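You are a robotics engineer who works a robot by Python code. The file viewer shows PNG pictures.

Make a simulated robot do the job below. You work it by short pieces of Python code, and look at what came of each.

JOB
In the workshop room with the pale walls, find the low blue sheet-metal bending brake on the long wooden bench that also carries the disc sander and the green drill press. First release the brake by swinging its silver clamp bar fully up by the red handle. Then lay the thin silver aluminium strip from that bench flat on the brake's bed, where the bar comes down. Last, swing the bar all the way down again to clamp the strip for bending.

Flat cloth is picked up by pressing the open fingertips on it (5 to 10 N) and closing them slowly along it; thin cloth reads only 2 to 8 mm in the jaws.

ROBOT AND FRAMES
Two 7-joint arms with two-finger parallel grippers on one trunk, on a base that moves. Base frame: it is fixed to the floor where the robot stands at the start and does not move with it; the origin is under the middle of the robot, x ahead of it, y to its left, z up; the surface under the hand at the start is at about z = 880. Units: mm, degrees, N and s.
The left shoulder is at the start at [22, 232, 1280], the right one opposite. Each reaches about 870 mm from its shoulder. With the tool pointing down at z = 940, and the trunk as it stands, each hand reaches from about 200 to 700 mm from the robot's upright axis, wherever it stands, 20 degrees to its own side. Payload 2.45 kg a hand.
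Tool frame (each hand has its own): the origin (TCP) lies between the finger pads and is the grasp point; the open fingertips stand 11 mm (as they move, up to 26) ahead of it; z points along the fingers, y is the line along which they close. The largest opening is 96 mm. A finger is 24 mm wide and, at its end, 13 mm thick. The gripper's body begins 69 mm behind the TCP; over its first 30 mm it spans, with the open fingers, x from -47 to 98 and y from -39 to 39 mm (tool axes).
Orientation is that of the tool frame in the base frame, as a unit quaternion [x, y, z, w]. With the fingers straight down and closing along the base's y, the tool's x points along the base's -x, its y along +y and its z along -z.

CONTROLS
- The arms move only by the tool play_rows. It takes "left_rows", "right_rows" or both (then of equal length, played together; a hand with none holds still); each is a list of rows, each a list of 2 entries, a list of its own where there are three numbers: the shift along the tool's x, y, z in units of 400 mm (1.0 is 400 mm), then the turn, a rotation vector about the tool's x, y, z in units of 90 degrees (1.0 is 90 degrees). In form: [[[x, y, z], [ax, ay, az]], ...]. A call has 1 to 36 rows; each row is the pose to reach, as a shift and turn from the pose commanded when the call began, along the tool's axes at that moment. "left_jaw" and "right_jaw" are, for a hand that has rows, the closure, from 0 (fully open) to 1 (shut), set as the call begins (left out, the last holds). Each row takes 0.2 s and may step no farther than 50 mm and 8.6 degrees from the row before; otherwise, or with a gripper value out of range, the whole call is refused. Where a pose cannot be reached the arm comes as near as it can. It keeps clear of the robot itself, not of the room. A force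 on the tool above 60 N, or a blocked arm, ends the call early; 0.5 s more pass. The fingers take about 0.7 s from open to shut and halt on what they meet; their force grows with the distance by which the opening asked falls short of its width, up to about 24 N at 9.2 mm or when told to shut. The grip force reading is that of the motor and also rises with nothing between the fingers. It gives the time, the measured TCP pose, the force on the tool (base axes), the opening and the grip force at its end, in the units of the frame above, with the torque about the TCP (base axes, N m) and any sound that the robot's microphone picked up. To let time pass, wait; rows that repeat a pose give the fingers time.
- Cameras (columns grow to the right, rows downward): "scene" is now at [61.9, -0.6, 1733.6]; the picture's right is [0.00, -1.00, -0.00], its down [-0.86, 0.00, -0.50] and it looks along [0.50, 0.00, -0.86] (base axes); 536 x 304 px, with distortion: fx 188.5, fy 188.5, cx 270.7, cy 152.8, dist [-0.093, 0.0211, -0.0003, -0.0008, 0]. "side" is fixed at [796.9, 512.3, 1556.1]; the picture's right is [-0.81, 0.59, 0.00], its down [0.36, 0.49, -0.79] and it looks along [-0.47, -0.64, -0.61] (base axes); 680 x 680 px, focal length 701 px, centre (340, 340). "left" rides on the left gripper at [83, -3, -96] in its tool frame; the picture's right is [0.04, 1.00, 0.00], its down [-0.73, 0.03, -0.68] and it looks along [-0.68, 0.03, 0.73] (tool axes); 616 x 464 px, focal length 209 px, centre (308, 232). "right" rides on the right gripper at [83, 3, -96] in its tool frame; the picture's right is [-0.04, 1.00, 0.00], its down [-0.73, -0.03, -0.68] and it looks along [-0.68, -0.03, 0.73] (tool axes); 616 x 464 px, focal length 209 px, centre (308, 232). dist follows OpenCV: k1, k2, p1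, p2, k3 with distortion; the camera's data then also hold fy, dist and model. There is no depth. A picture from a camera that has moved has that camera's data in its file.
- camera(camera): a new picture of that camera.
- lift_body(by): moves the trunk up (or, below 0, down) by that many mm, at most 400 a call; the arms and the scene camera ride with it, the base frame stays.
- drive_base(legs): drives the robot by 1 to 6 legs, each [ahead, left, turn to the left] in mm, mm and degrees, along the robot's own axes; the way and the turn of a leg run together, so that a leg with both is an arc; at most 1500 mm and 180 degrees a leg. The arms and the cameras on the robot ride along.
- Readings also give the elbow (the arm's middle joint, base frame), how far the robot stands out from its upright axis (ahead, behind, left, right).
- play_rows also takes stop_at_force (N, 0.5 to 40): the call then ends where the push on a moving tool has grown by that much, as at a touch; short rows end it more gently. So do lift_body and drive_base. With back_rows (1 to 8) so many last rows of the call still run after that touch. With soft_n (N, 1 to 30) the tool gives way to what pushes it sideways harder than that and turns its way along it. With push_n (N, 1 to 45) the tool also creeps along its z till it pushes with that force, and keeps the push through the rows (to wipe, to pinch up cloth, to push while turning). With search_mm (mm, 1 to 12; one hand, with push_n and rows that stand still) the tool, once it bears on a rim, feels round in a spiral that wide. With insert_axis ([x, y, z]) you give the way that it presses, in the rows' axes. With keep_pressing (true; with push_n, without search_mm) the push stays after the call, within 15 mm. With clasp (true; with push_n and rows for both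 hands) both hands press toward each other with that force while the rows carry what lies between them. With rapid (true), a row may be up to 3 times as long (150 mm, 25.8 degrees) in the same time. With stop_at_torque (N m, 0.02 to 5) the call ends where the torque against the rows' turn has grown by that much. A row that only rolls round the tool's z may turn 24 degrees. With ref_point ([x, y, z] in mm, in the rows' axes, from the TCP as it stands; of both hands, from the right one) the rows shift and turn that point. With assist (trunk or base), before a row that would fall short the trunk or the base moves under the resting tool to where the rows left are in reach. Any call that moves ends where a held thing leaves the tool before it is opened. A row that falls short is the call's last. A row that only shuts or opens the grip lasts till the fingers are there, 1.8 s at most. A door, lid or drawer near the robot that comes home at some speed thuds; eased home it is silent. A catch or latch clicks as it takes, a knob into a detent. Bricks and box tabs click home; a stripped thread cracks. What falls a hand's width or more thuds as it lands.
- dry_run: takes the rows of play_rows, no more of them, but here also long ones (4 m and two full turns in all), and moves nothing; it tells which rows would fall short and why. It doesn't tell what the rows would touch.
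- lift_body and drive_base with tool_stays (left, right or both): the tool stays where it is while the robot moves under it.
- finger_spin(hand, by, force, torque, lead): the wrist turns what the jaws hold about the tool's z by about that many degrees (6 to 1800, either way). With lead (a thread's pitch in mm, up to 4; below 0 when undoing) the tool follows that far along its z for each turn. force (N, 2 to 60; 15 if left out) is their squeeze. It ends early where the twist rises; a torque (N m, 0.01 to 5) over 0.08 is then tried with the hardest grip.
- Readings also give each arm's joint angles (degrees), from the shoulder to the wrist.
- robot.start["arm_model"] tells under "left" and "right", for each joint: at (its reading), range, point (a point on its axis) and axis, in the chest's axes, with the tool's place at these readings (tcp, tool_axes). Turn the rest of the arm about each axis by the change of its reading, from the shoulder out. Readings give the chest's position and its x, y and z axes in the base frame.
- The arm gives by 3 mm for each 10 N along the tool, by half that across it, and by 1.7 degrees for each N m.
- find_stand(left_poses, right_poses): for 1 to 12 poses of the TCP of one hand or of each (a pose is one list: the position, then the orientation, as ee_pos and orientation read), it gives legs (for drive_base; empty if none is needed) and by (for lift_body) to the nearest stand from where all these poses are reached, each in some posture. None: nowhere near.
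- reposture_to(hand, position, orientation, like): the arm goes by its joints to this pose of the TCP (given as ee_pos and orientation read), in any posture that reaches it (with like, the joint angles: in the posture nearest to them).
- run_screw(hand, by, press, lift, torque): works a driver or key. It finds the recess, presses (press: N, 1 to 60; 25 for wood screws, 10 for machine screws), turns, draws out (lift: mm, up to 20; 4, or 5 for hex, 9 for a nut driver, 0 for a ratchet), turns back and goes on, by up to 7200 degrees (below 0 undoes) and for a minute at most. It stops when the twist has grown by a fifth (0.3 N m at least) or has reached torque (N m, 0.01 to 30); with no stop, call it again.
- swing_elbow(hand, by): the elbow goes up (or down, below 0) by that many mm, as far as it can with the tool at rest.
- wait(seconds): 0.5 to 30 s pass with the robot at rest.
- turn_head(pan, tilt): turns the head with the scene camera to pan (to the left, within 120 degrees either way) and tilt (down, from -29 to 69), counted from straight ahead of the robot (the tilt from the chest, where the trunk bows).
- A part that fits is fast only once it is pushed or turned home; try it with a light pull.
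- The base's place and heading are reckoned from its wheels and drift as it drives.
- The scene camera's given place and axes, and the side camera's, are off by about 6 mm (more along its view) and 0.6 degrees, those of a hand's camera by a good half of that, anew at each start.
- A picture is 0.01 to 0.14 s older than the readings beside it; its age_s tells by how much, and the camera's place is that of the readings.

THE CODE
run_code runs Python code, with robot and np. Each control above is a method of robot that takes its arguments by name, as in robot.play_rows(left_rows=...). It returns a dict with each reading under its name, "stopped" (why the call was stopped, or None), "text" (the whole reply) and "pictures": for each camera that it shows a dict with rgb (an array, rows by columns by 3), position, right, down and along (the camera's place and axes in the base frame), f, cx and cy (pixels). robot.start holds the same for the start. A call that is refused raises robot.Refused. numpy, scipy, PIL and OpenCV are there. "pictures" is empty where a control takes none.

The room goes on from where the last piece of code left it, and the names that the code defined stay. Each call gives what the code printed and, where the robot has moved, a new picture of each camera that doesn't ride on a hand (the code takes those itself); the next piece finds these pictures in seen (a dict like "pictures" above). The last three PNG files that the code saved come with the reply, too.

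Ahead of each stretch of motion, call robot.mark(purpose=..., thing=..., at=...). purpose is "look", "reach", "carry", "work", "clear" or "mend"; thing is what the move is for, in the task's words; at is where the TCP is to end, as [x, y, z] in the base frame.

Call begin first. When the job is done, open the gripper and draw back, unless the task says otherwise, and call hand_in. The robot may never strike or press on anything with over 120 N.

Request:
begin()

```text
The code runs in /workdir/runs/start0.
t: 0.0
left_ee_pos: [491.2, 175.7, 1262.8]
left_orientation: [0.0, 1.0, 0.0, -0.001]
left_wrist_force: [0.2, 0.0, -0.1]
left_wrist_torque: [-0.01, 0.0, 0.03]
left_gripper_width: 95.8
left_finger_force: 0.0
left_joint angles: [104.0, 36.2, -76.9, 91.1, -78.1, 110.5, -121.7]
left_elbow: [309.2, 412.3, 1356.5]
right_ee_pos: [453.1, -222.2, 1326.2]
right_orientation: [0.0, 1.0, 0.0, -0.002]
right_wrist_force: [0.6, 0.0, -0.1]
right_wrist_torque: [0.04, -0.01, 0.02]
right_gripper_width: 96.0
right_finger_force: 0.2
right_joint angles: [115.7, 43.1, -81.6, 93.5, -68.7, 113.5, -123.8]
right_elbow: [266.4, -444.9, 1399.3]
trunk travel left (down, up): [-447.0, 120.0]
robot x, y, heading: [-1.3, 1.9, -0.1]
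stands out: [544.0, 276.0, 486.0, 518.0]
chest position: [7.1, -0.6, 1278.3]
chest axes: [[0.9999, 0.0, -0.0116], [0.0, 1.0, 0.0003], [0.0116, -0.0003, 0.9999]]
head pan, tilt: [0.0, 59.6]
at 0 s; pictures: scene, side
```

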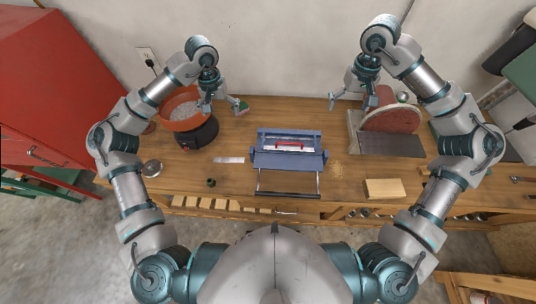

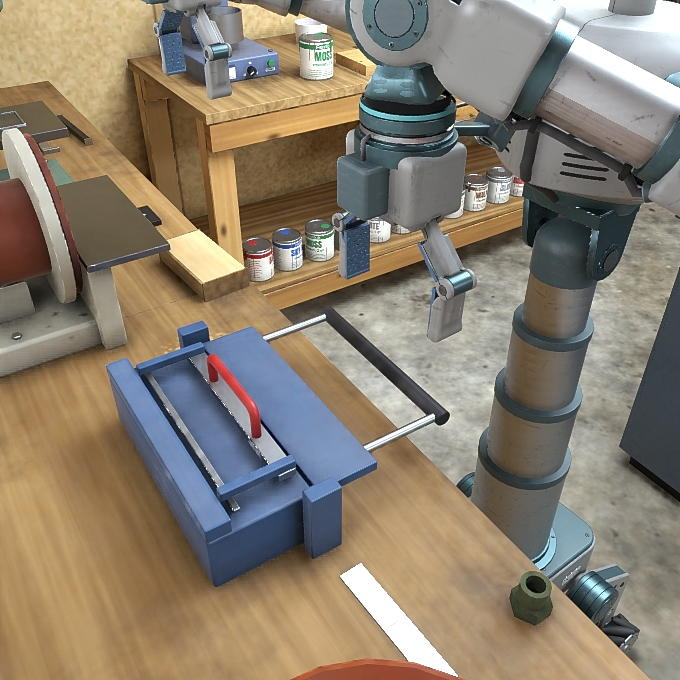

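```python
from PIL import Image
import cv2
print(robot.start.keys())
P={}
for c in ['scene','side','left','right']:
    r=robot.camera(camera=c)
    P[c]=r['pictures'][c]
    print(c,{k:v for k,v in P[c].items() if k!='rgb'})
def save(p,name,box=None,s=1):
    im=Image.fromarray(np.asarray(p['rgb']).astype(np.uint8))
    if box: im=im.crop(box)
    im=im.resize((int(im.width*s),int(im.height*s)),Image.BICUBIC)
    im.save(name)
save(P['scene'],'a.png',(190,100,350,220),7)
save(P['left'],'b.png',None,2)
save(P['right'],'c.png',None,2)
print(robot.start['arm_model'])
```

```text
dict_keys(['stopped', 'text', 't', 'left_ee_pos', 'left_orientation', 'left_wrist_force', 'left_wrist_torque', 'left_gripper_width', 'left_finger_force', 'left_joint angles', 'left_elbow', 'right_ee_pos', 'right_orientation', 'right_wrist_force', 'right_wrist_torque', 'right_gripper_width', 'right_finger_force', 'right_joint angles', 'right_elbow', 'trunk travel left (down, up)', 'robot x, y, heading', 'stands out', 'chest position', 'chest axes', 'head pan, tilt', 'pictures', 'arm_model'])
scene {'position': array([ 6.1900e+01, -6.0000e-01,  1.7336e+03]), 'right': array([ 0.e+00, -1.e+00, -3.e-04]), 'down': array([-8.647e-01,  2.000e-04, -5.023e-01]), 'along': array([ 5.023e-01,  2.000e-04, -8.647e-01]), 'f': 188.5, 'cx': 270.7, 'cy': 152.8, 'fy': 188.5, 'dist': array([-0.093 ,  0.0211, -0.0003, -0.0008,  0.    ]), 'model': 'radial', 'age_s': 0.03}
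side {'position': array([ 796.9,  512.3, 1556.1]), 'right': array([-0.8059,  0.592 ,  0.    ]), 'down': array([ 0.3597,  0.4897, -0.7943]), 'along': array([-0.4702, -0.6401, -0.6076]), 'f': 701.4, 'cx': 340.0, 'cy': 340.0, 'age_s': 0.017}
left {'position': array([ 409.2,  172.1, 1359.2]), 'right': array([-0.0423,  0.9991, -0.0017]), 'down': array([0.7352, 0.0322, 0.6771]), 'along': array([ 0.6766,  0.0275, -0.7359]), 'f': 209.3, 'cx': 308.0, 'cy': 232.0, 'age_s': 0.023}
right {'position': array([ 370.9, -220.7, 1422.5]), 'right': array([ 3.970e-02,  9.992e-01, -7.000e-04]), 'down': array([ 0.7339, -0.0287,  0.6787]), 'along': array([ 0.6782, -0.0275, -0.7344]), 'f': 209.3, 'cx': 308.0, 'cy': 232.0, 'age_s': 0.048}
{'left': {'at': [104.01, 36.18, -76.87, 91.07, -78.05, 110.52, -121.65], 'range': [[-66.0, 170.0], [-23.0, 147.0], [-147.0, 147.0], [2.0, 144.0], [-164.0, 164.0], [-115.0, 115.0], [-172.0, 172.0]], 'point': [[14.8, 161.8, 1.2], [14.8, 232.8, 1.2], [95.3, 293.6, 21.6], [298.5, 411.5, 80.3], [371.9, 348.2, 122.8], [476.8, 176.6, 199.9], [477.6, 176.6, 144.9]], 'axis': [[0.0, -1.0, 0.0003], [-0.246, 0.0003, 0.9693], [-0.7823, -0.5904, -0.1984], [0.3695, -0.1836, -0.9109], [-0.4867, 0.7968, -0.358], [0.8509, 0.5252, 0.0121], [-0.0145, 0.0004, 0.9999]], 'slides': [False, False, False, False, False, False, False], 'tcp': [479.8, 176.5, -6.6], 'tool_axes': [[-0.9999, -0.0006, -0.0145], [-0.0005, 1.0, -0.0004], [0.0145, -0.0004, -0.9999]]}, 'right': {'at': [115.65, 43.12, -81.62, 93.47, -68.67, 113.5, -123.77], 'range': [[-66.0, 170.0], [-23.0, 147.0], [-147.0, 147.0], [2.0, 144.0], [-164.0, 164.0], [-115.0, 115.0], [-172.0, 172.0]], 'point': [[14.8, -161.0, 1.3], [14.8, -232.0, 1.3], [82.4, -302.4, 34.1], [256.7, -444.6, 123.7], [328.8, -386.7, 175.3], [437.3, -222.5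, 262.8], [438.1, -222.5, 207.8]], 'axis': [[0.0, -1.0, 0.0003], [0.4366, -0.0003, -0.8997], [0.6567, -0.6834, 0.3189], [-0.5215, -0.1061, 0.8466], [0.504, 0.7624, 0.406], [-0.8311, 0.556, -0.0125], [0.0148, -0.0004, -0.9999]], 'slides': [False, False, False, False, False, False, False], 'tcp': [440.4, -222.6, 56.2], 'tool_axes': [[-0.9999, 0.0002, -0.0148], [0.0002, 1.0, -0.0004], [0.0148, -0.0004, -0.9999]]}}
at 0 s; pictures: a.png, b.png, c.png
```

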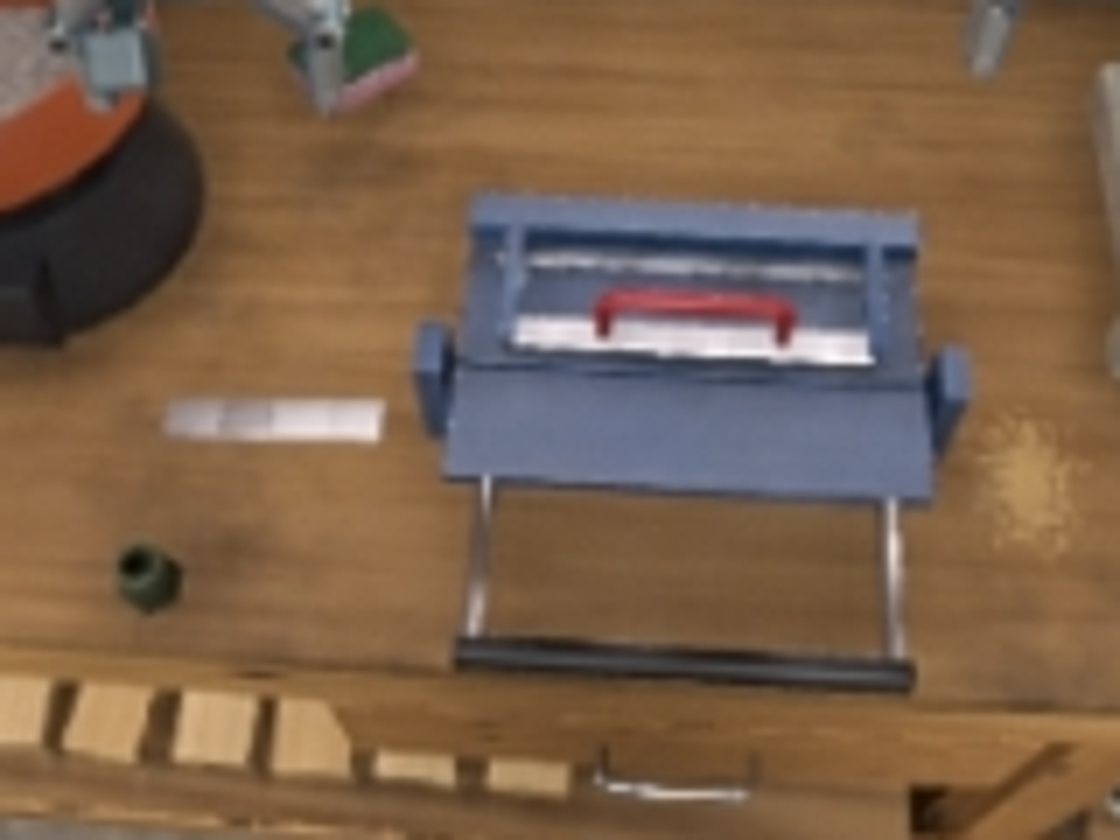

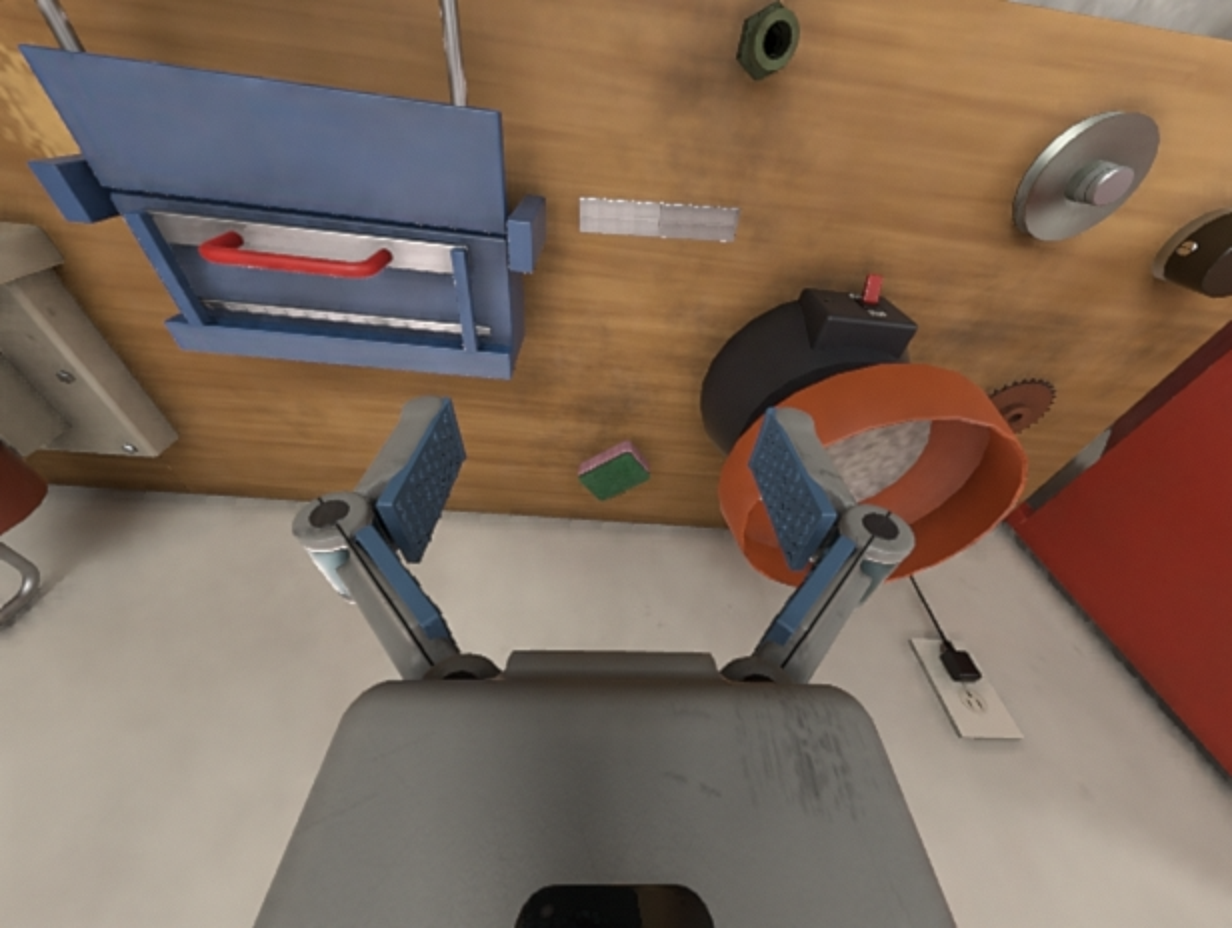

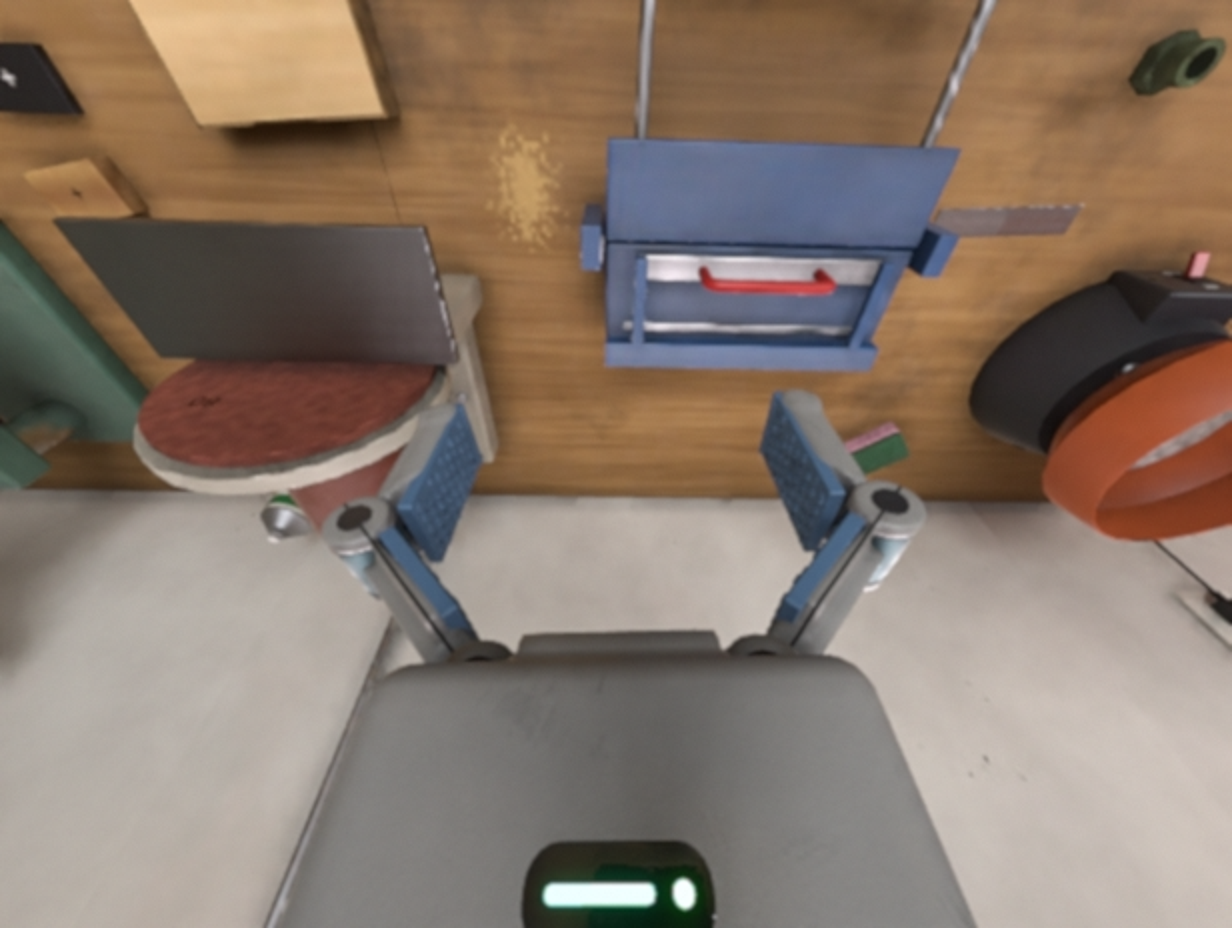

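```python
save(P['side'],'a.png',(90,300,390,600),4)
save(P['left'],'b.png',(0,10,300,210),5)
save(P['right'],'c.png',(280,55,500,200),6)
```

```text
at 0 s; pictures: a.png, b.png, c.png
```

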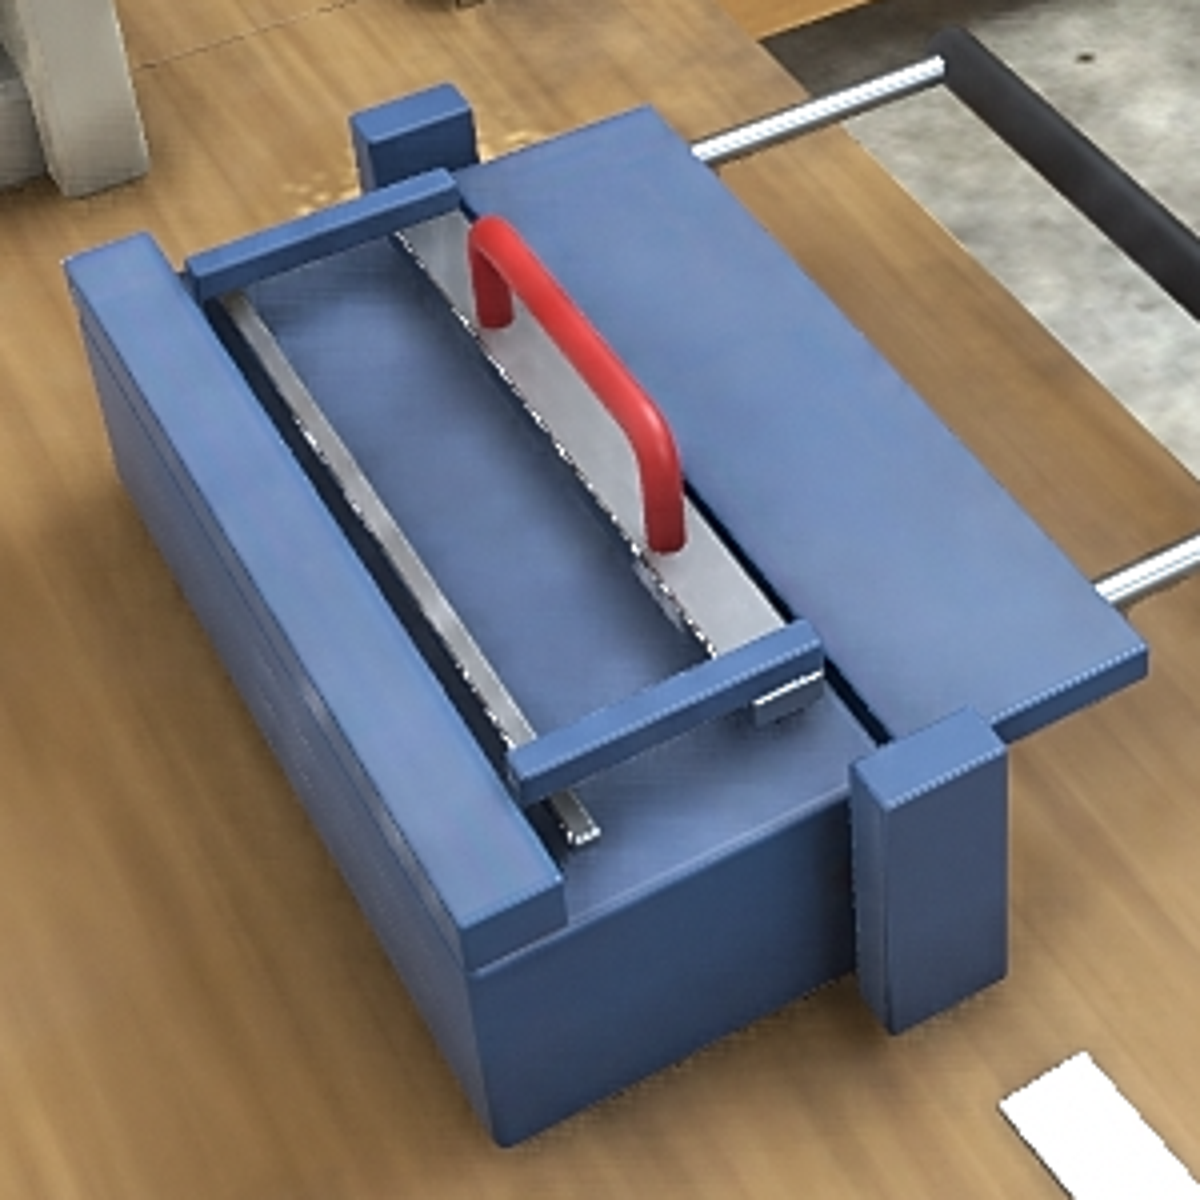

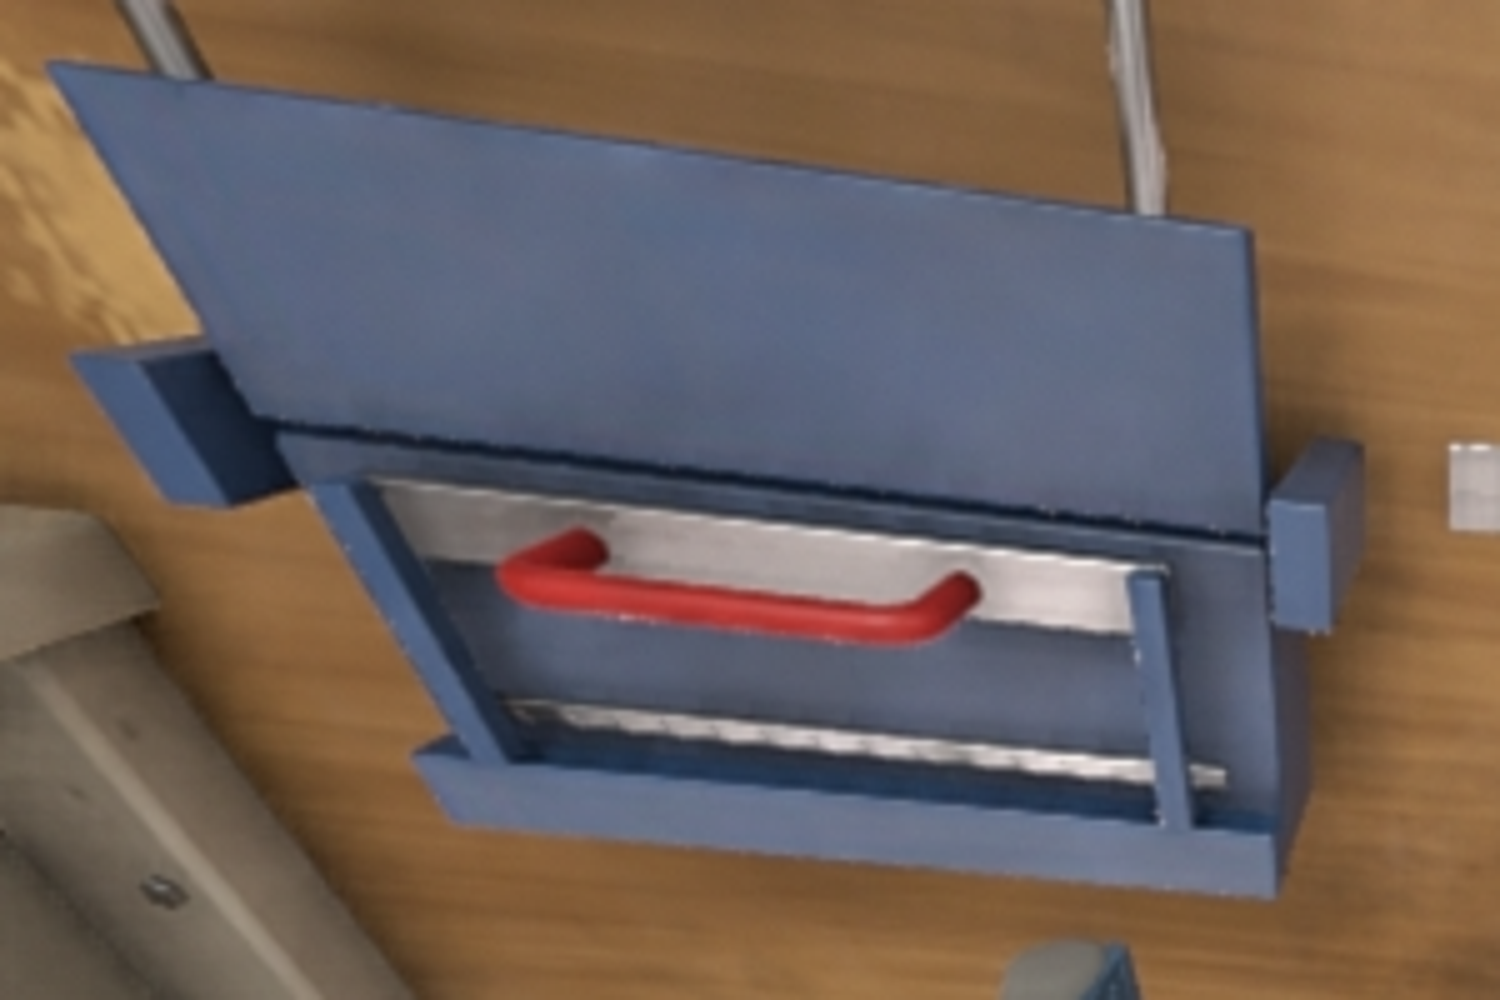

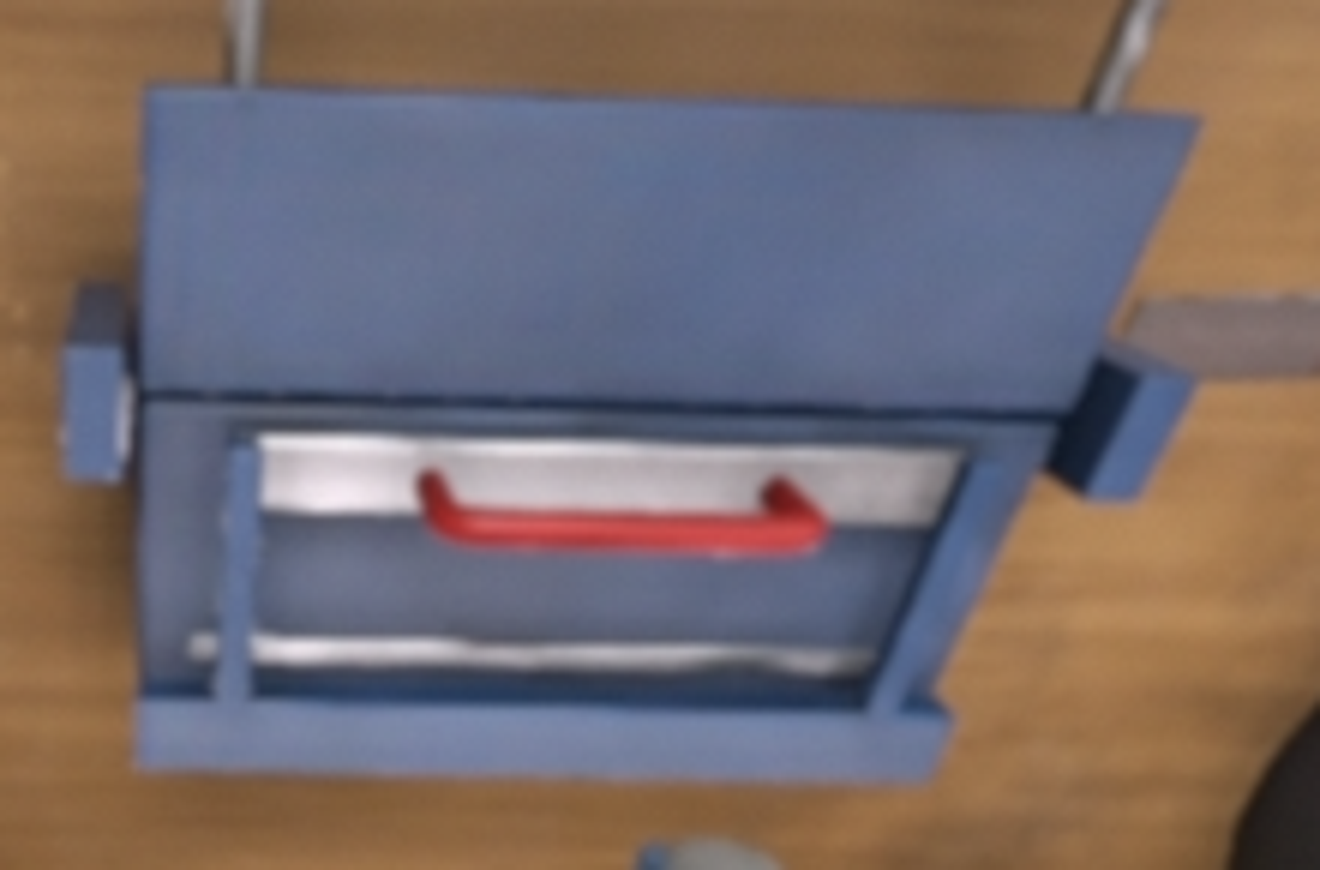

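```python
from scipy.spatial.transform import Rotation as Rot
from scipy.optimize import least_squares
def ray(p,u,v):
    if 'dist' in p:
        K=np.array([[p['f'],0,p['cx']],[0,p['fy'],p['cy']],[0,0,1.]])
        x,y=cv2.undistortPoints(np.array([[[u,v]]],float),K,np.array(p['dist']))[0,0]
    else:
        x=(u-p['cx'])/p['f'];y=(v-p['cy'])/p['f']
    d=x*p['right']+y*p['down']+p['along']
    return np.array(p['position'],float),d/np.linalg.norm(d)
def proj(p,X):
    d=np.array(X,float)-p['position']
    c=np.array([d@p['right'],d@p['down'],d@p['along']])
    if 'dist' in p:
        K=np.array([[p['f'],0,p['cx']],[0,p['fy'],p['cy']],[0,0,1.]])
        return cv2.projectPoints(c[None],np.zeros(3),np.zeros(3),K,np.array(p['dist']))[0][0,0]
    return np.array([p['cx']+p['f']*c[0]/c[2],p['cy']+p['f']*c[1]/c[2]])
def tri(obs):
    A=np.zeros((3,3));b=np.zeros(3)
    rs=[ray(*o) for o in obs]
    for o,d in rs:
        M=np.eye(3)-np.outer(d,d);A+=M;b+=M@o
    X=np.linalg.solve(A,b)
    return X,[round(float(np.linalg.norm(np.cross(X-o,d))),1) for o,d in rs]
def onz(p,u,v,z):
    o,d=ray(p,u,v);return o+d*(z-o[2])/d[2]
B={'side':(90,300,4),'left':(0,10,5),'right':(280,55,6),'scene':(190,100,7)}
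def px(c,X,Y):
    b=B[c];return (b[0]+X/b[2],b[1]+Y/b[2])
F={'A':dict(side=(650,104),left=(48,62),right=(146,88),scene=(935,498)),
'B':dict(side=(1147,647),left=(1252,230),right=(1201,117),scene=(443,476)),
'C':dict(side=(461,926),left=(1277,897),right=(932,780),scene=(472,194)),
'D':dict(side=(65,262),left=(452,822),right=(136,770),scene=(917,213)),
'E':dict(side=(563,876),left=(1274,836),right=(955,716)),
'F':dict(side=(149,232),left=(412,755),right=(138,700)),
'postL_rear_out':dict(side=(887,808),left=(1331,631),right=(1138,499)),
'postL_front_out':dict(side=(1007,746),left=(1328,504),right=(1197,376)),
'postR_rear_out':dict(side=(350,116),left=(168,501),right=(64,479)),
'postR_front_out':dict(side=(449,83),left=(69,355),right=(64,345)),
'hfootL':dict(side=(665,541),left=(960,592),right=(779,494),scene=(604,334)),
'hfootR':dict(side=(495,318),left=(587,549),right=(431,486),scene=(783,341)),
'armL_front_out':dict(side=(822,638),left=(1161,573),right=(1000,463)),
'armR_front_out':dict(side=(441,167),left=(313,481),right=(231,447)),
'armL_rear_out':dict(side=(522,782),left=(1193,829)),
'armR_rear_out':dict(side=(187,260),left=(474,760)),
'gaugeL':dict(side=(585,835),left=(1225,777)),
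}
np.set_printoptions(precision=1,suppress=True)
for k,o in F.items():
    print(k,*tri([(P[c],*px(c,*uv)) for c,uv in o.items()]), '| LR', tri([(P[c],*px(c,*uv)) for c,uv in o.items() if c in('left','right')]) if 'right' in o else '')
save(P['side'],'a.png',(320,540,480,680),7)
save(P['left'],'b.png',(275,85,385,135),12)
save(P['right'],'c.png',(455,85,565,135),12)
```

```text
A [ 411.7 -233.1  955.7] [7.1, 3.3, 4.0, 8.7] | LR (array([ 409.9, -228.9,  963.2]), [0.5, 0.5])
B [432.   84.8 952.4] [2.5, 1.9, 2.5, 6.2] | LR (array([430.8,  86.7, 953.2]), [0.2, 0.2])
C [644.1  71.7 976.4] [3.7, 0.8, 3.9, 6.2] | LR (array([640.7,  72.4, 980.2]), [1.6, 1.6])
D [ 624.9 -246.8  976.6] [8.1, 3.8, 3.0, 7.8] | LR (array([ 620.1, -243.5,  984.1]), [0.3, 0.3])
E [615.7  74.5 974.2] [1.5, 2.3, 1.1] | LR (array([615.3,  73.7, 975.9]), [1.5, 1.5])
F [ 595.2 -242.   975.4] [4.9, 5.5, 0.7] | LR (array([ 592.3, -241.1,  983.1]), [1.2, 1.2])
postL_rear_out [535.9 105.3 974.2] [1.5, 2.4, 1.3] | LR (array([535.1, 104. , 977.2]), [1.4, 1.4])
postL_front_out [497.4 106.9 972.9] [0.8, 1.3, 0.7] | LR (array([497. , 106.2, 974.7]), [0.6, 0.6])
postR_rear_out [ 512.5 -262.5  975.2] [5.3, 5.5, 0.9] | LR (array([ 510.6, -261.2,  983.6]), [0.1, 0.1])
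postR_front_out [ 473.9 -259.6  974.7] [5.0, 5.9, 1.6] | LR (array([ 471.6, -257.4,  984.1]), [0.7, 0.7])
hfootL [530.1 -21.2 971.9] [5.5, 2.7, 4.4, 6.0] | LR (array([527.4, -20.1, 979.6]), [1.0, 1.0])
hfootR [ 522.4 -141.1  972.4] [6.8, 3.0, 4.4, 7.5] | LR (array([ 519.4, -138.3,  980.4]), [0.6, 0.6])
armL_front_out [519.2  50.1 979.6] [0.9, 1.0, 0.3] | LR (array([518.9,  49.6, 981.1]), [0.2, 0.2])
armR_front_out [ 503.5 -206.7  981.7] [3.8, 4.4, 1.1] | LR (array([ 501.5, -205.8,  988.6]), [0.1, 0.1])
armL_rear_out [611.5  45.1 980.3] [2.2, 2.2] | LR 
armR_rear_out [ 593.5 -215.6  979.9] [5.3, 5.3] | LR 
gaugeL [599.7  54.4 959. ] [1.8, 1.8] | LR
at 0 s; pictures: a.png, b.png, c.png
```

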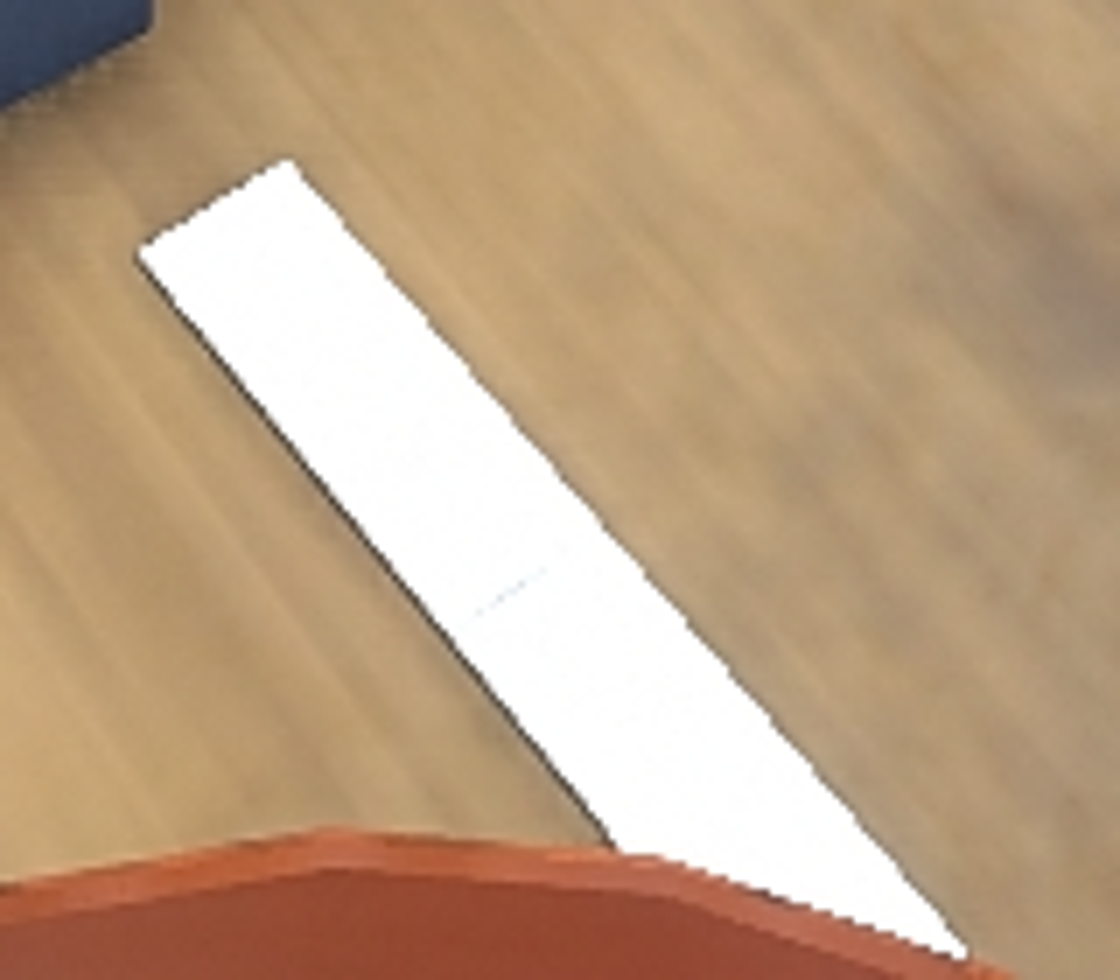

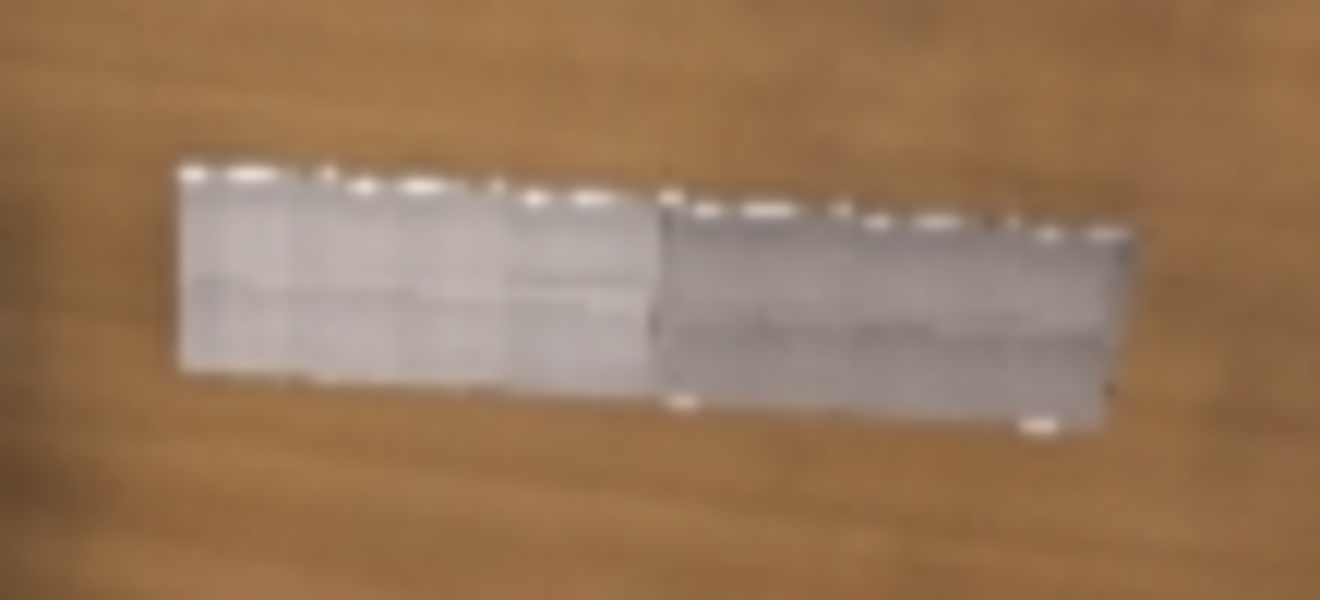

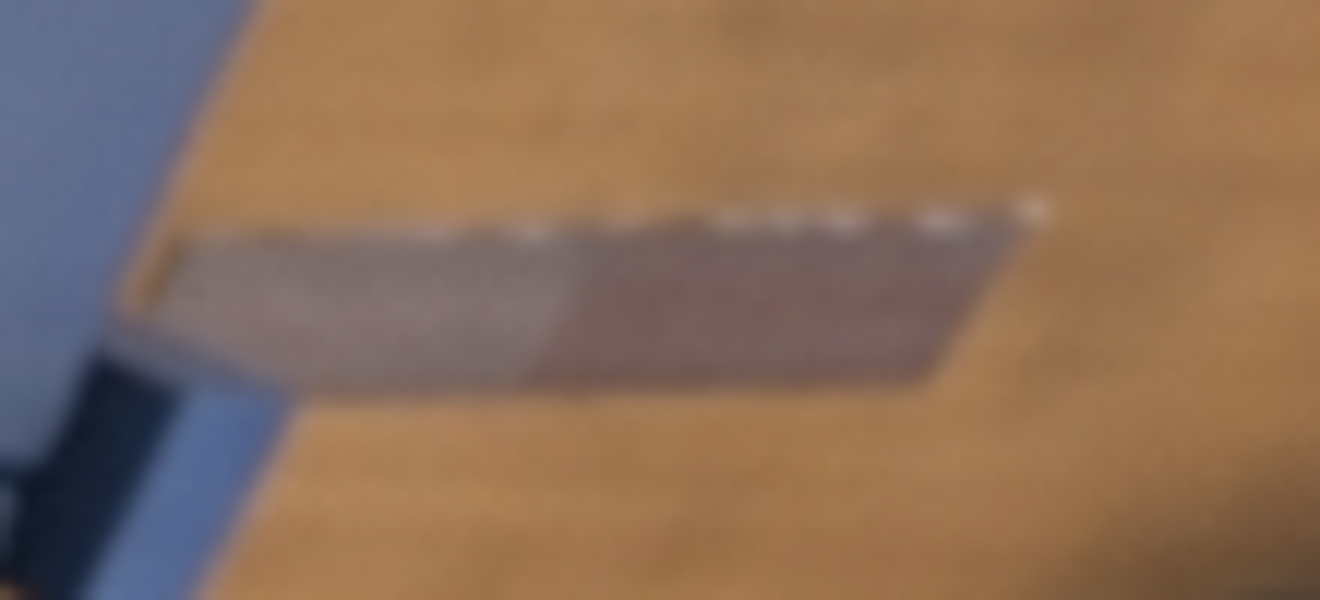

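```python
obs={k:{c:px(c,*uv) for c,uv in o.items()} for k,o in F.items()}
def q(b,X,Y): return (b[0]+X/b[2],b[1]+Y/b[2])
bs,bl,br=(320,540,7),(275,85,12),(455,85,12)
obs['s_nr']=dict(side=q(bs,289,158),left=q(bl,178,167),right=q(br,182,238),scene=px('scene',380,441))
obs['s_fr']=dict(side=q(bs,138,252),left=q(bl,179,371),scene=px('scene',385,402))
obs['s_nl']=dict(left=q(bl,1143,230),right=q(br,1050,203),scene=px('scene',161,437))
obs['s_fl']=dict(left=q(bl,1104,432),right=q(br,926,381),scene=px('scene',170,399))
obs['h_L']=dict(side=px('side',655,425),left=px('left',915,626),right=px('right',812,533))
obs['h_R']=dict(side=px('side',488,233),left=px('left',520,582),right=px('right',450,525))
keys=list(obs);cams=['side','left','right','scene']
def adj(p,d):
    R=Rot.from_rotvec(np.radians(d[3:])).as_matrix();o=dict(p)
    o['position']=p['position']+d[:3]
    for k in('right','down','along'):o[k]=R@p[k]
    return o
X0=np.array([tri([(P[c],*uv) for c,uv in obs[k].items()])[0] for k in keys])
lev=[['A','B'],['C','D','E','F'],['postL_rear_out','postL_front_out','postR_rear_out','postR_front_out'],['hfootL','hfootR'],['armL_front_out','armR_front_out','armL_rear_out','armR_rear_out'],['s_nr','s_fr','s_nl','s_fl'],['h_L','h_R']]
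def res(x):
    D=x[:24].reshape(4,6);X=dict(zip(keys,x[24:].reshape(-1,3)));r=[]
    Q={c:adj(P[c],D[i]) for i,c in enumerate(cams)}
    for k in keys:
        for c,uv in obs[k].items(): r+=list((proj(Q[c],X[k])-uv)/(1.5 if k[0]=='h' else .5))
    for i,c in enumerate(cams):
        s=1 if c in('side','scene') else .55
        r+=list(D[i,:3]/(4*s))+list(D[i,3:]/(.4*s))
    for g in lev:
        m=np.mean([X[k][2] for k in g]); r+=[(X[k][2]-m)/.3 for k in g]
    return np.array(r)
s=least_squares(res,np.r_[np.zeros(24),X0.ravel()],loss='soft_l1')
np.set_printoptions(precision=2,suppress=True)
D=s.x[:24].reshape(4,6);print(D,np.std(s.fun))
X=dict(zip(keys,s.x[24:].reshape(-1,3)))
for k in keys:print(k,X[k])
Q={c:adj(P[c],D[i]) for i,c in enumerate(cams)}
for a,b in[('A','B'),('D','C'),('postR_rear_out','postL_rear_out'),('s_nr','s_nl'),('s_fr','s_fl')]:
    d=X[b]-X[a];print(a,b,np.linalg.norm(d),np.degrees(np.arctan2(-d[0],d[1])))
save(P['side'],'a.png',(195,430,325,550),9)
```

```text
[[-0.42  4.81  1.26 -0.45 -0.06 -0.03]
 [ 0.42 -2.84 -1.26  0.59  0.07  0.2 ]
 [-0.36  0.18  1.85  0.12 -0.02 -0.15]
 [ 0.23  2.43 -2.77  0.51  0.16 -0.09]] 0.5602530741991174
A [ 410.69 -228.94  956.22]
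B [431.4   87.98 956.05]
C [643.03  74.08 977.32]
D [ 622.88 -242.9   977.24]
E [614.89  75.45 977.27]
F [ 594.83 -240.22  977.26]
postL_rear_out [535.38 106.28 976.82]
postL_front_out [497.17 107.92 976.7 ]
postR_rear_out [ 512.21 -260.89  976.79]
postR_front_out [ 473.94 -257.88  976.76]
hfootL [529.28 -17.36 973.86]
hfootR [ 521.27 -137.05  973.86]
armL_front_out [518.78  51.07 983.34]
armR_front_out [ 503.34 -205.15  983.4 ]
armL_rear_out [610.24  46.67 983.37]
armR_rear_out [ 592.67 -211.5   983.38]
gaugeL [598.67  55.91 962.53]
s_nr [496.12 142.72 880.29]
s_fr [525.96 142.18 880.28]
s_nl [497.79 302.56 880.32]
s_fl [528.51 301.79 880.27]
h_L [ 527.98  -19.5  1012.26]
h_R [ 521.05 -133.43 1012.2 ]
A B 317.5947785926723 -3.7374370101854795
D C 317.62121182963017 -3.6372203672793053
postR_rear_out postL_rear_out 367.8952242775705 -3.611146594155466
s_nr s_nl 159.85226476430122 -0.5988956092758286
s_fr s_fl 159.63014674319535 -0.9154601546259095
at 0 s; pictures: a.png
```

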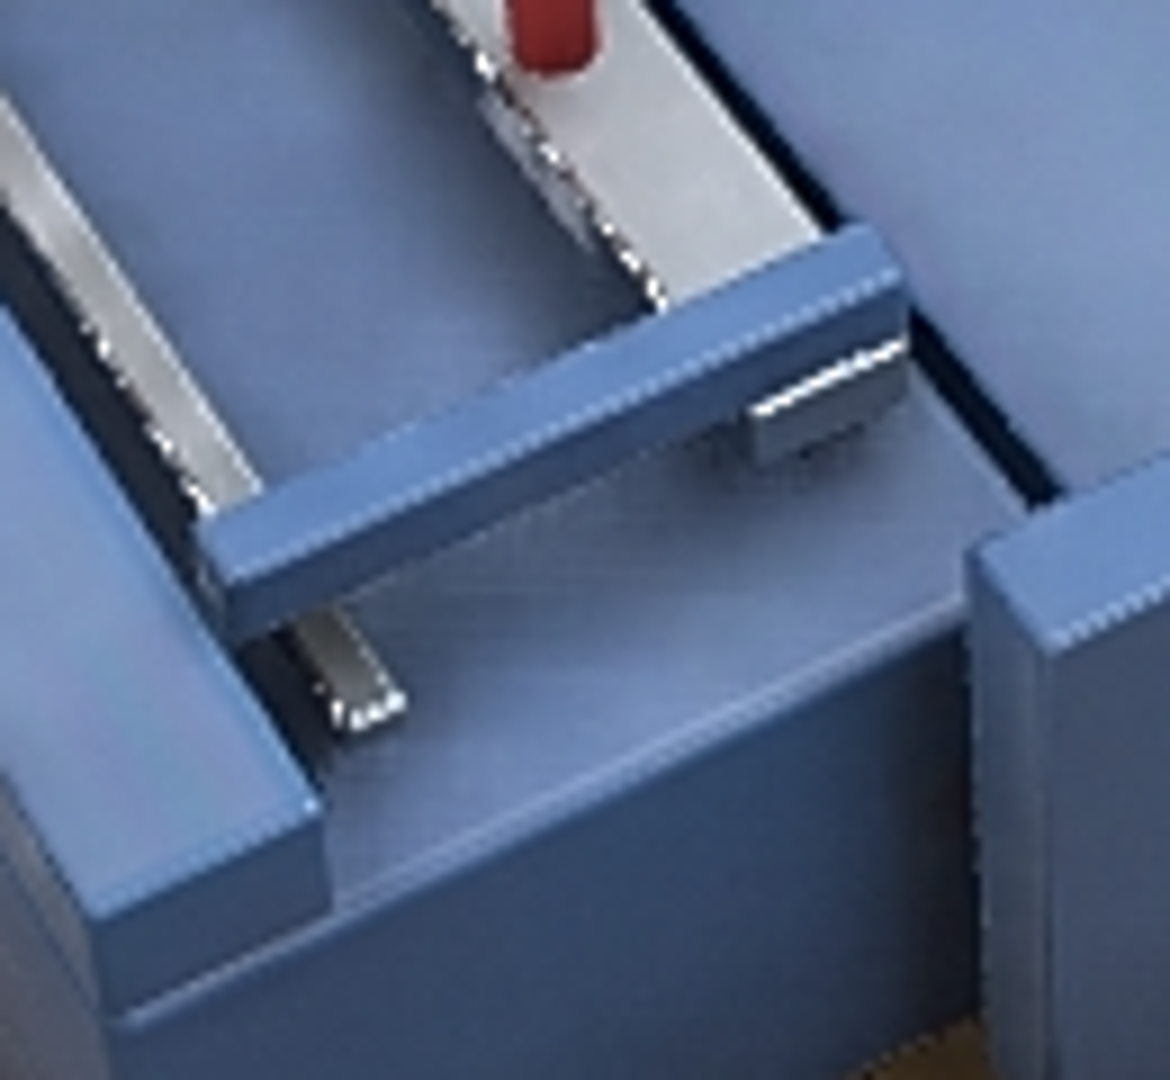

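```python
from scipy.spatial.transform import Slerp
O=np.array([504.7,-76.1,0]);yaw=np.radians(-3.66)
U=np.array([np.cos(yaw),np.sin(yaw),0]);V=np.array([-np.sin(yaw),np.cos(yaw),0]);Z=np.array([0,0,1.])
def W(u,v,z): return O+u*U+v*V+z*Z
def L(p): d=np.array(p)-O; return np.array([d@U,d@V,d[2]])
def Lv(f): f=np.array(f);return np.array([f@U,f@V,f[2]])
def Rv(a): return Rot.from_rotvec(V*np.radians(a))
RR0=Rot.from_matrix(np.c_[V,U,-Z])
def st(): return robot.camera(camera='side')
last=robot.start
def pose(h,r=None):
    r=r or last
    return np.array(r[h+'_ee_pos'],float),Rot.from_quat(r[h+'_orientation'])
def rows(p0,R0,poses):
    return [[list(map(float,R0.inv().apply(p-p0)/400)),list(map(float,np.degrees((R0.inv()*R).as_rotvec())/90))] for p,R in poses]
def bez(pts,t):
    pts=[np.array(p,float) for p in pts]
    while len(pts)>1: pts=[a+(b-a)*t for a,b in zip(pts[:-1],pts[1:])]
    return pts[0]
def path(pts,R0,R1,n,rs=(0,1)):
    tt=np.linspace(0,1,400);C=np.array([bez(pts,t) for t in tt]);S=np.r_[0,np.cumsum(np.linalg.norm(np.diff(C,axis=0),axis=1))]
    sl=Slerp([0,1],Rot.concatenate([R0,R1]));out=[]
    for i in range(1,n+1):
        t=i/n;e=t*t*(3-2*t)
        out.append((bez(pts,np.interp(e*S[-1],S,tt)),sl(np.clip((e-rs[0])/(rs[1]-rs[0]),0,1))))
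    return out
def show(r,hs=('left','right')):
    global last
    last=r
    print('t',r['t'],'stopped',r['stopped'])
    for h in hs:
        p,R=pose(h,r);up=-R.as_matrix()[:,2]
        print(h,p,'local',L(p),'lean %.1f'%np.degrees(np.arctan2(up@U,up[2])),'F',Lv(r[h+'_wrist_force']),'T',Lv(r[h+'_wrist_torque']),'w',r[h+'_gripper_width'],'gf',r[h+'_finger_force'],r[h+'_joint angles'])
    for l in r['text'].split('\n'):
        if not l.startswith(('left_','right_','t:','trunk','robot x','stands','chest','head')): print('  >',l)
p0,R0=pose('right')
H0=W(20,0,1012)
for lean in(-20,-30):
    Rg=Rv(lean)*RR0
    hinge=W(98,0,977)
    ps=[(H0-Rg.apply([0,0,60]),Rg),(H0,Rg)]+[(hinge+Rv(a).apply(H0-hinge),Rv(a)*Rg) for a in range(10,101,10)]
    print(lean,robot.dry_run(right_rows=rows(p0,R0,ps))['text'])
```

```text
-20 right hand would fall short: row 7, 8, 9, 10, 11, 12 (row 7: the arm is stretched; short by 6.0 mm and 3.0 degrees; no clear posture reaches the last pose from here; it does with the base 300.0 mm ahead and 0.0 to the left; with assist the robot looks for a place from which the rows are in reach)
-30 right hand would fall short: row 8, 9, 10, 11, 12 (row 8: the arm is stretched; short by 10.0 mm and 6.0 degrees; no clear posture reaches the last pose from here; it does with the base 300.0 mm ahead and 0.0 to the left; with assist the robot looks for a place from which the rows are in reach)
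at 0 s; pictures: scene, side
```

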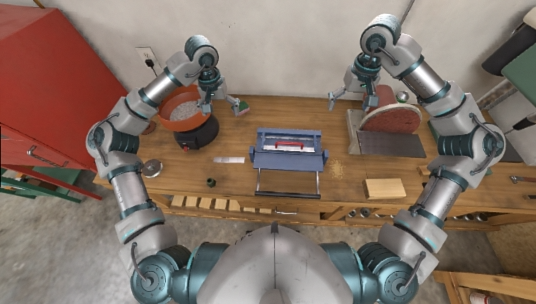

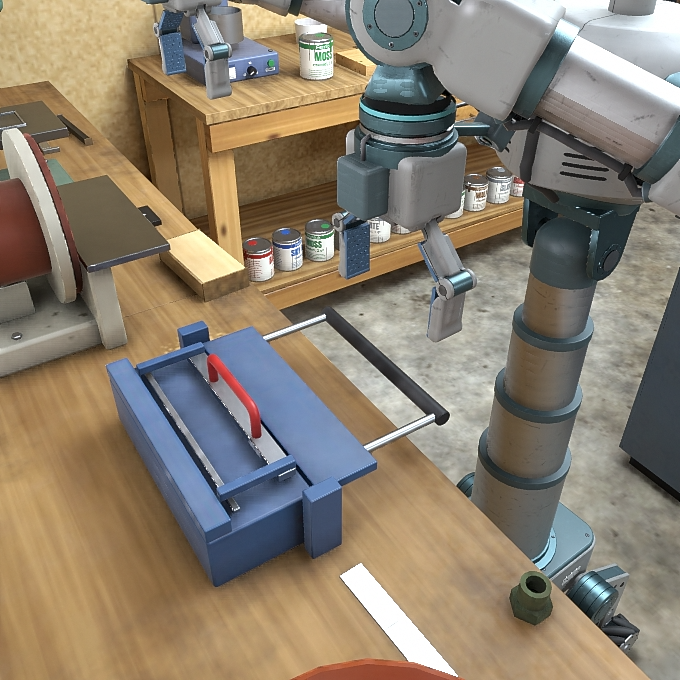

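```python
Rg=Rv(-30)*RR0
def hp(a,lean,hinge=hinge,H=H0,off=8):
    R=Rv(lean)*RR0
    return hinge+Rv(a).apply(H-hinge)-R.apply([0,0,off]),R
ps=[hp(0,-30,off=60),hp(0,-30)]+[hp(a,min(-30+a*.42,4)) for a in range(10,111,10)]
print(robot.dry_run(right_rows=rows(p0,R0,ps))['text'])
pre=hp(0,-30,off=62)[0]
ps=path([p0,p0+[0,60,-60],pre-Rg.apply([0,0,90]),pre],R0,Rg,19)
rw=rows(p0,R0,ps)
d=robot.dry_run(right_rows=rw)['text'];print(d,pre)
```

```text
right hand would fall short: row 13 (row 13: the arm is stretched; short by 9.0 mm and 0.0 degrees; no clear posture reaches the last pose from here; it does with the base 100.0 mm ahead and 0.0 to the left; it does with the tool turned by [20.0, -23.0, -1.0] degrees about the base axes; with assist the robot looks for a place from which the rows are in reach)
every row is in reach [ 493.72  -75.4  1065.69]
at 0 s; pictures: scene, side
```

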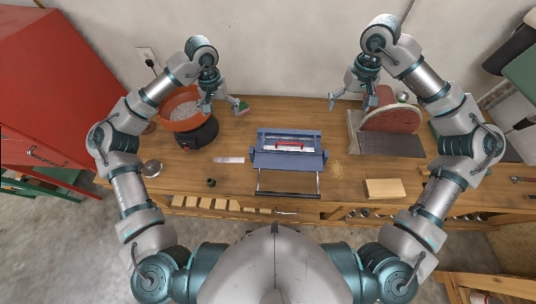

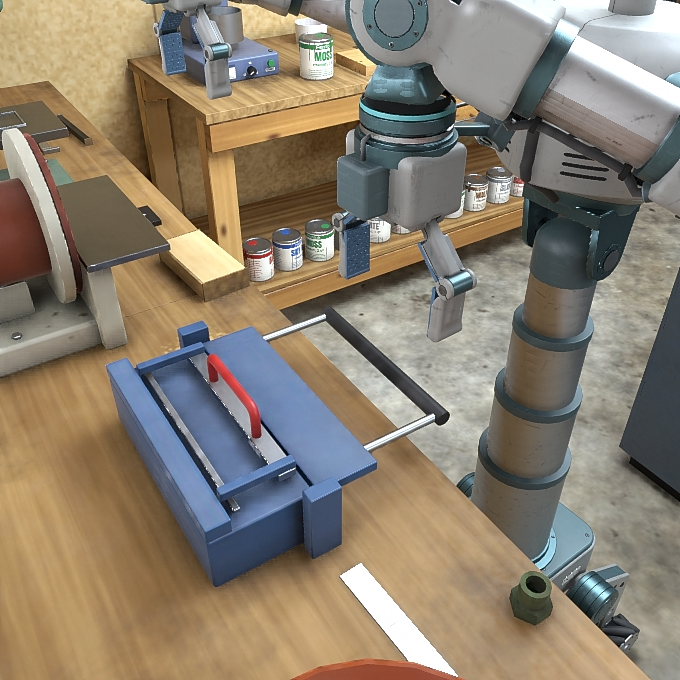

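```python
robot.mark(purpose='reach',thing='red handle of the clamp bar',at=[float(x) for x in hp(0,-30)[0]])
r=robot.play_rows(right_rows=rw,right_jaw=0.6);show(r)
cmd={'right':ps[-1],'left':pose('left')}
def cam(c): return robot.camera(camera=c)['pictures'][c]
P1={c:cam(c) for c in('left','right','side')}
def over(p,pts,name,box=None,s=2,lines=()):
    im=Image.fromarray(np.asarray(p['rgb']).astype(np.uint8))
    box=box or (0,0,im.width,im.height);im=im.crop(box)
    a=np.array(im.resize((int(im.width*s),int(im.height*s)),Image.BICUBIC))
    f=lambda X:tuple(int(round(x)) for x in (proj(p,X)-np.array(box[:2]))*s)
    for X_ in pts: cv2.circle(a,f(X_),3,(0,255,0),-1)
    for a_,b_ in lines: cv2.line(a,f(a_),f(b_),(0,255,0),1)
    Image.fromarray(a).save(name)
over(P1['right'],list(X.values())+[H0],'a.png',s=2.5)
```

```text
t 5.0 stopped None
left [ 490.5  177.  1263.2] local [ -30.33  251.68 1263.2 ] lean 0.1 F [ 0.02 -0.3   1.2 ] T [-0.03  0.01 -0.02] w 95.8 gf 0.1 [104.0, 36.2, -76.9, 91.1, -78.0, 110.6, -121.7]
right [ 494.4  -76.4 1068.3] local [ -10.26   -0.96 1068.3 ] lean -30.2 F [ 0.24  1.02 -0.3 ] T [-0.01 -0.03  0.03] w 38.9 gf 0.1 [100.2, 29.2, -106.3, 116.6, -118.6, 77.8, 6.6]
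  > right joints allow a turn about the tool's z of: [200.0, -190.0]
at 5 s; pictures: scene, side, a.png
```

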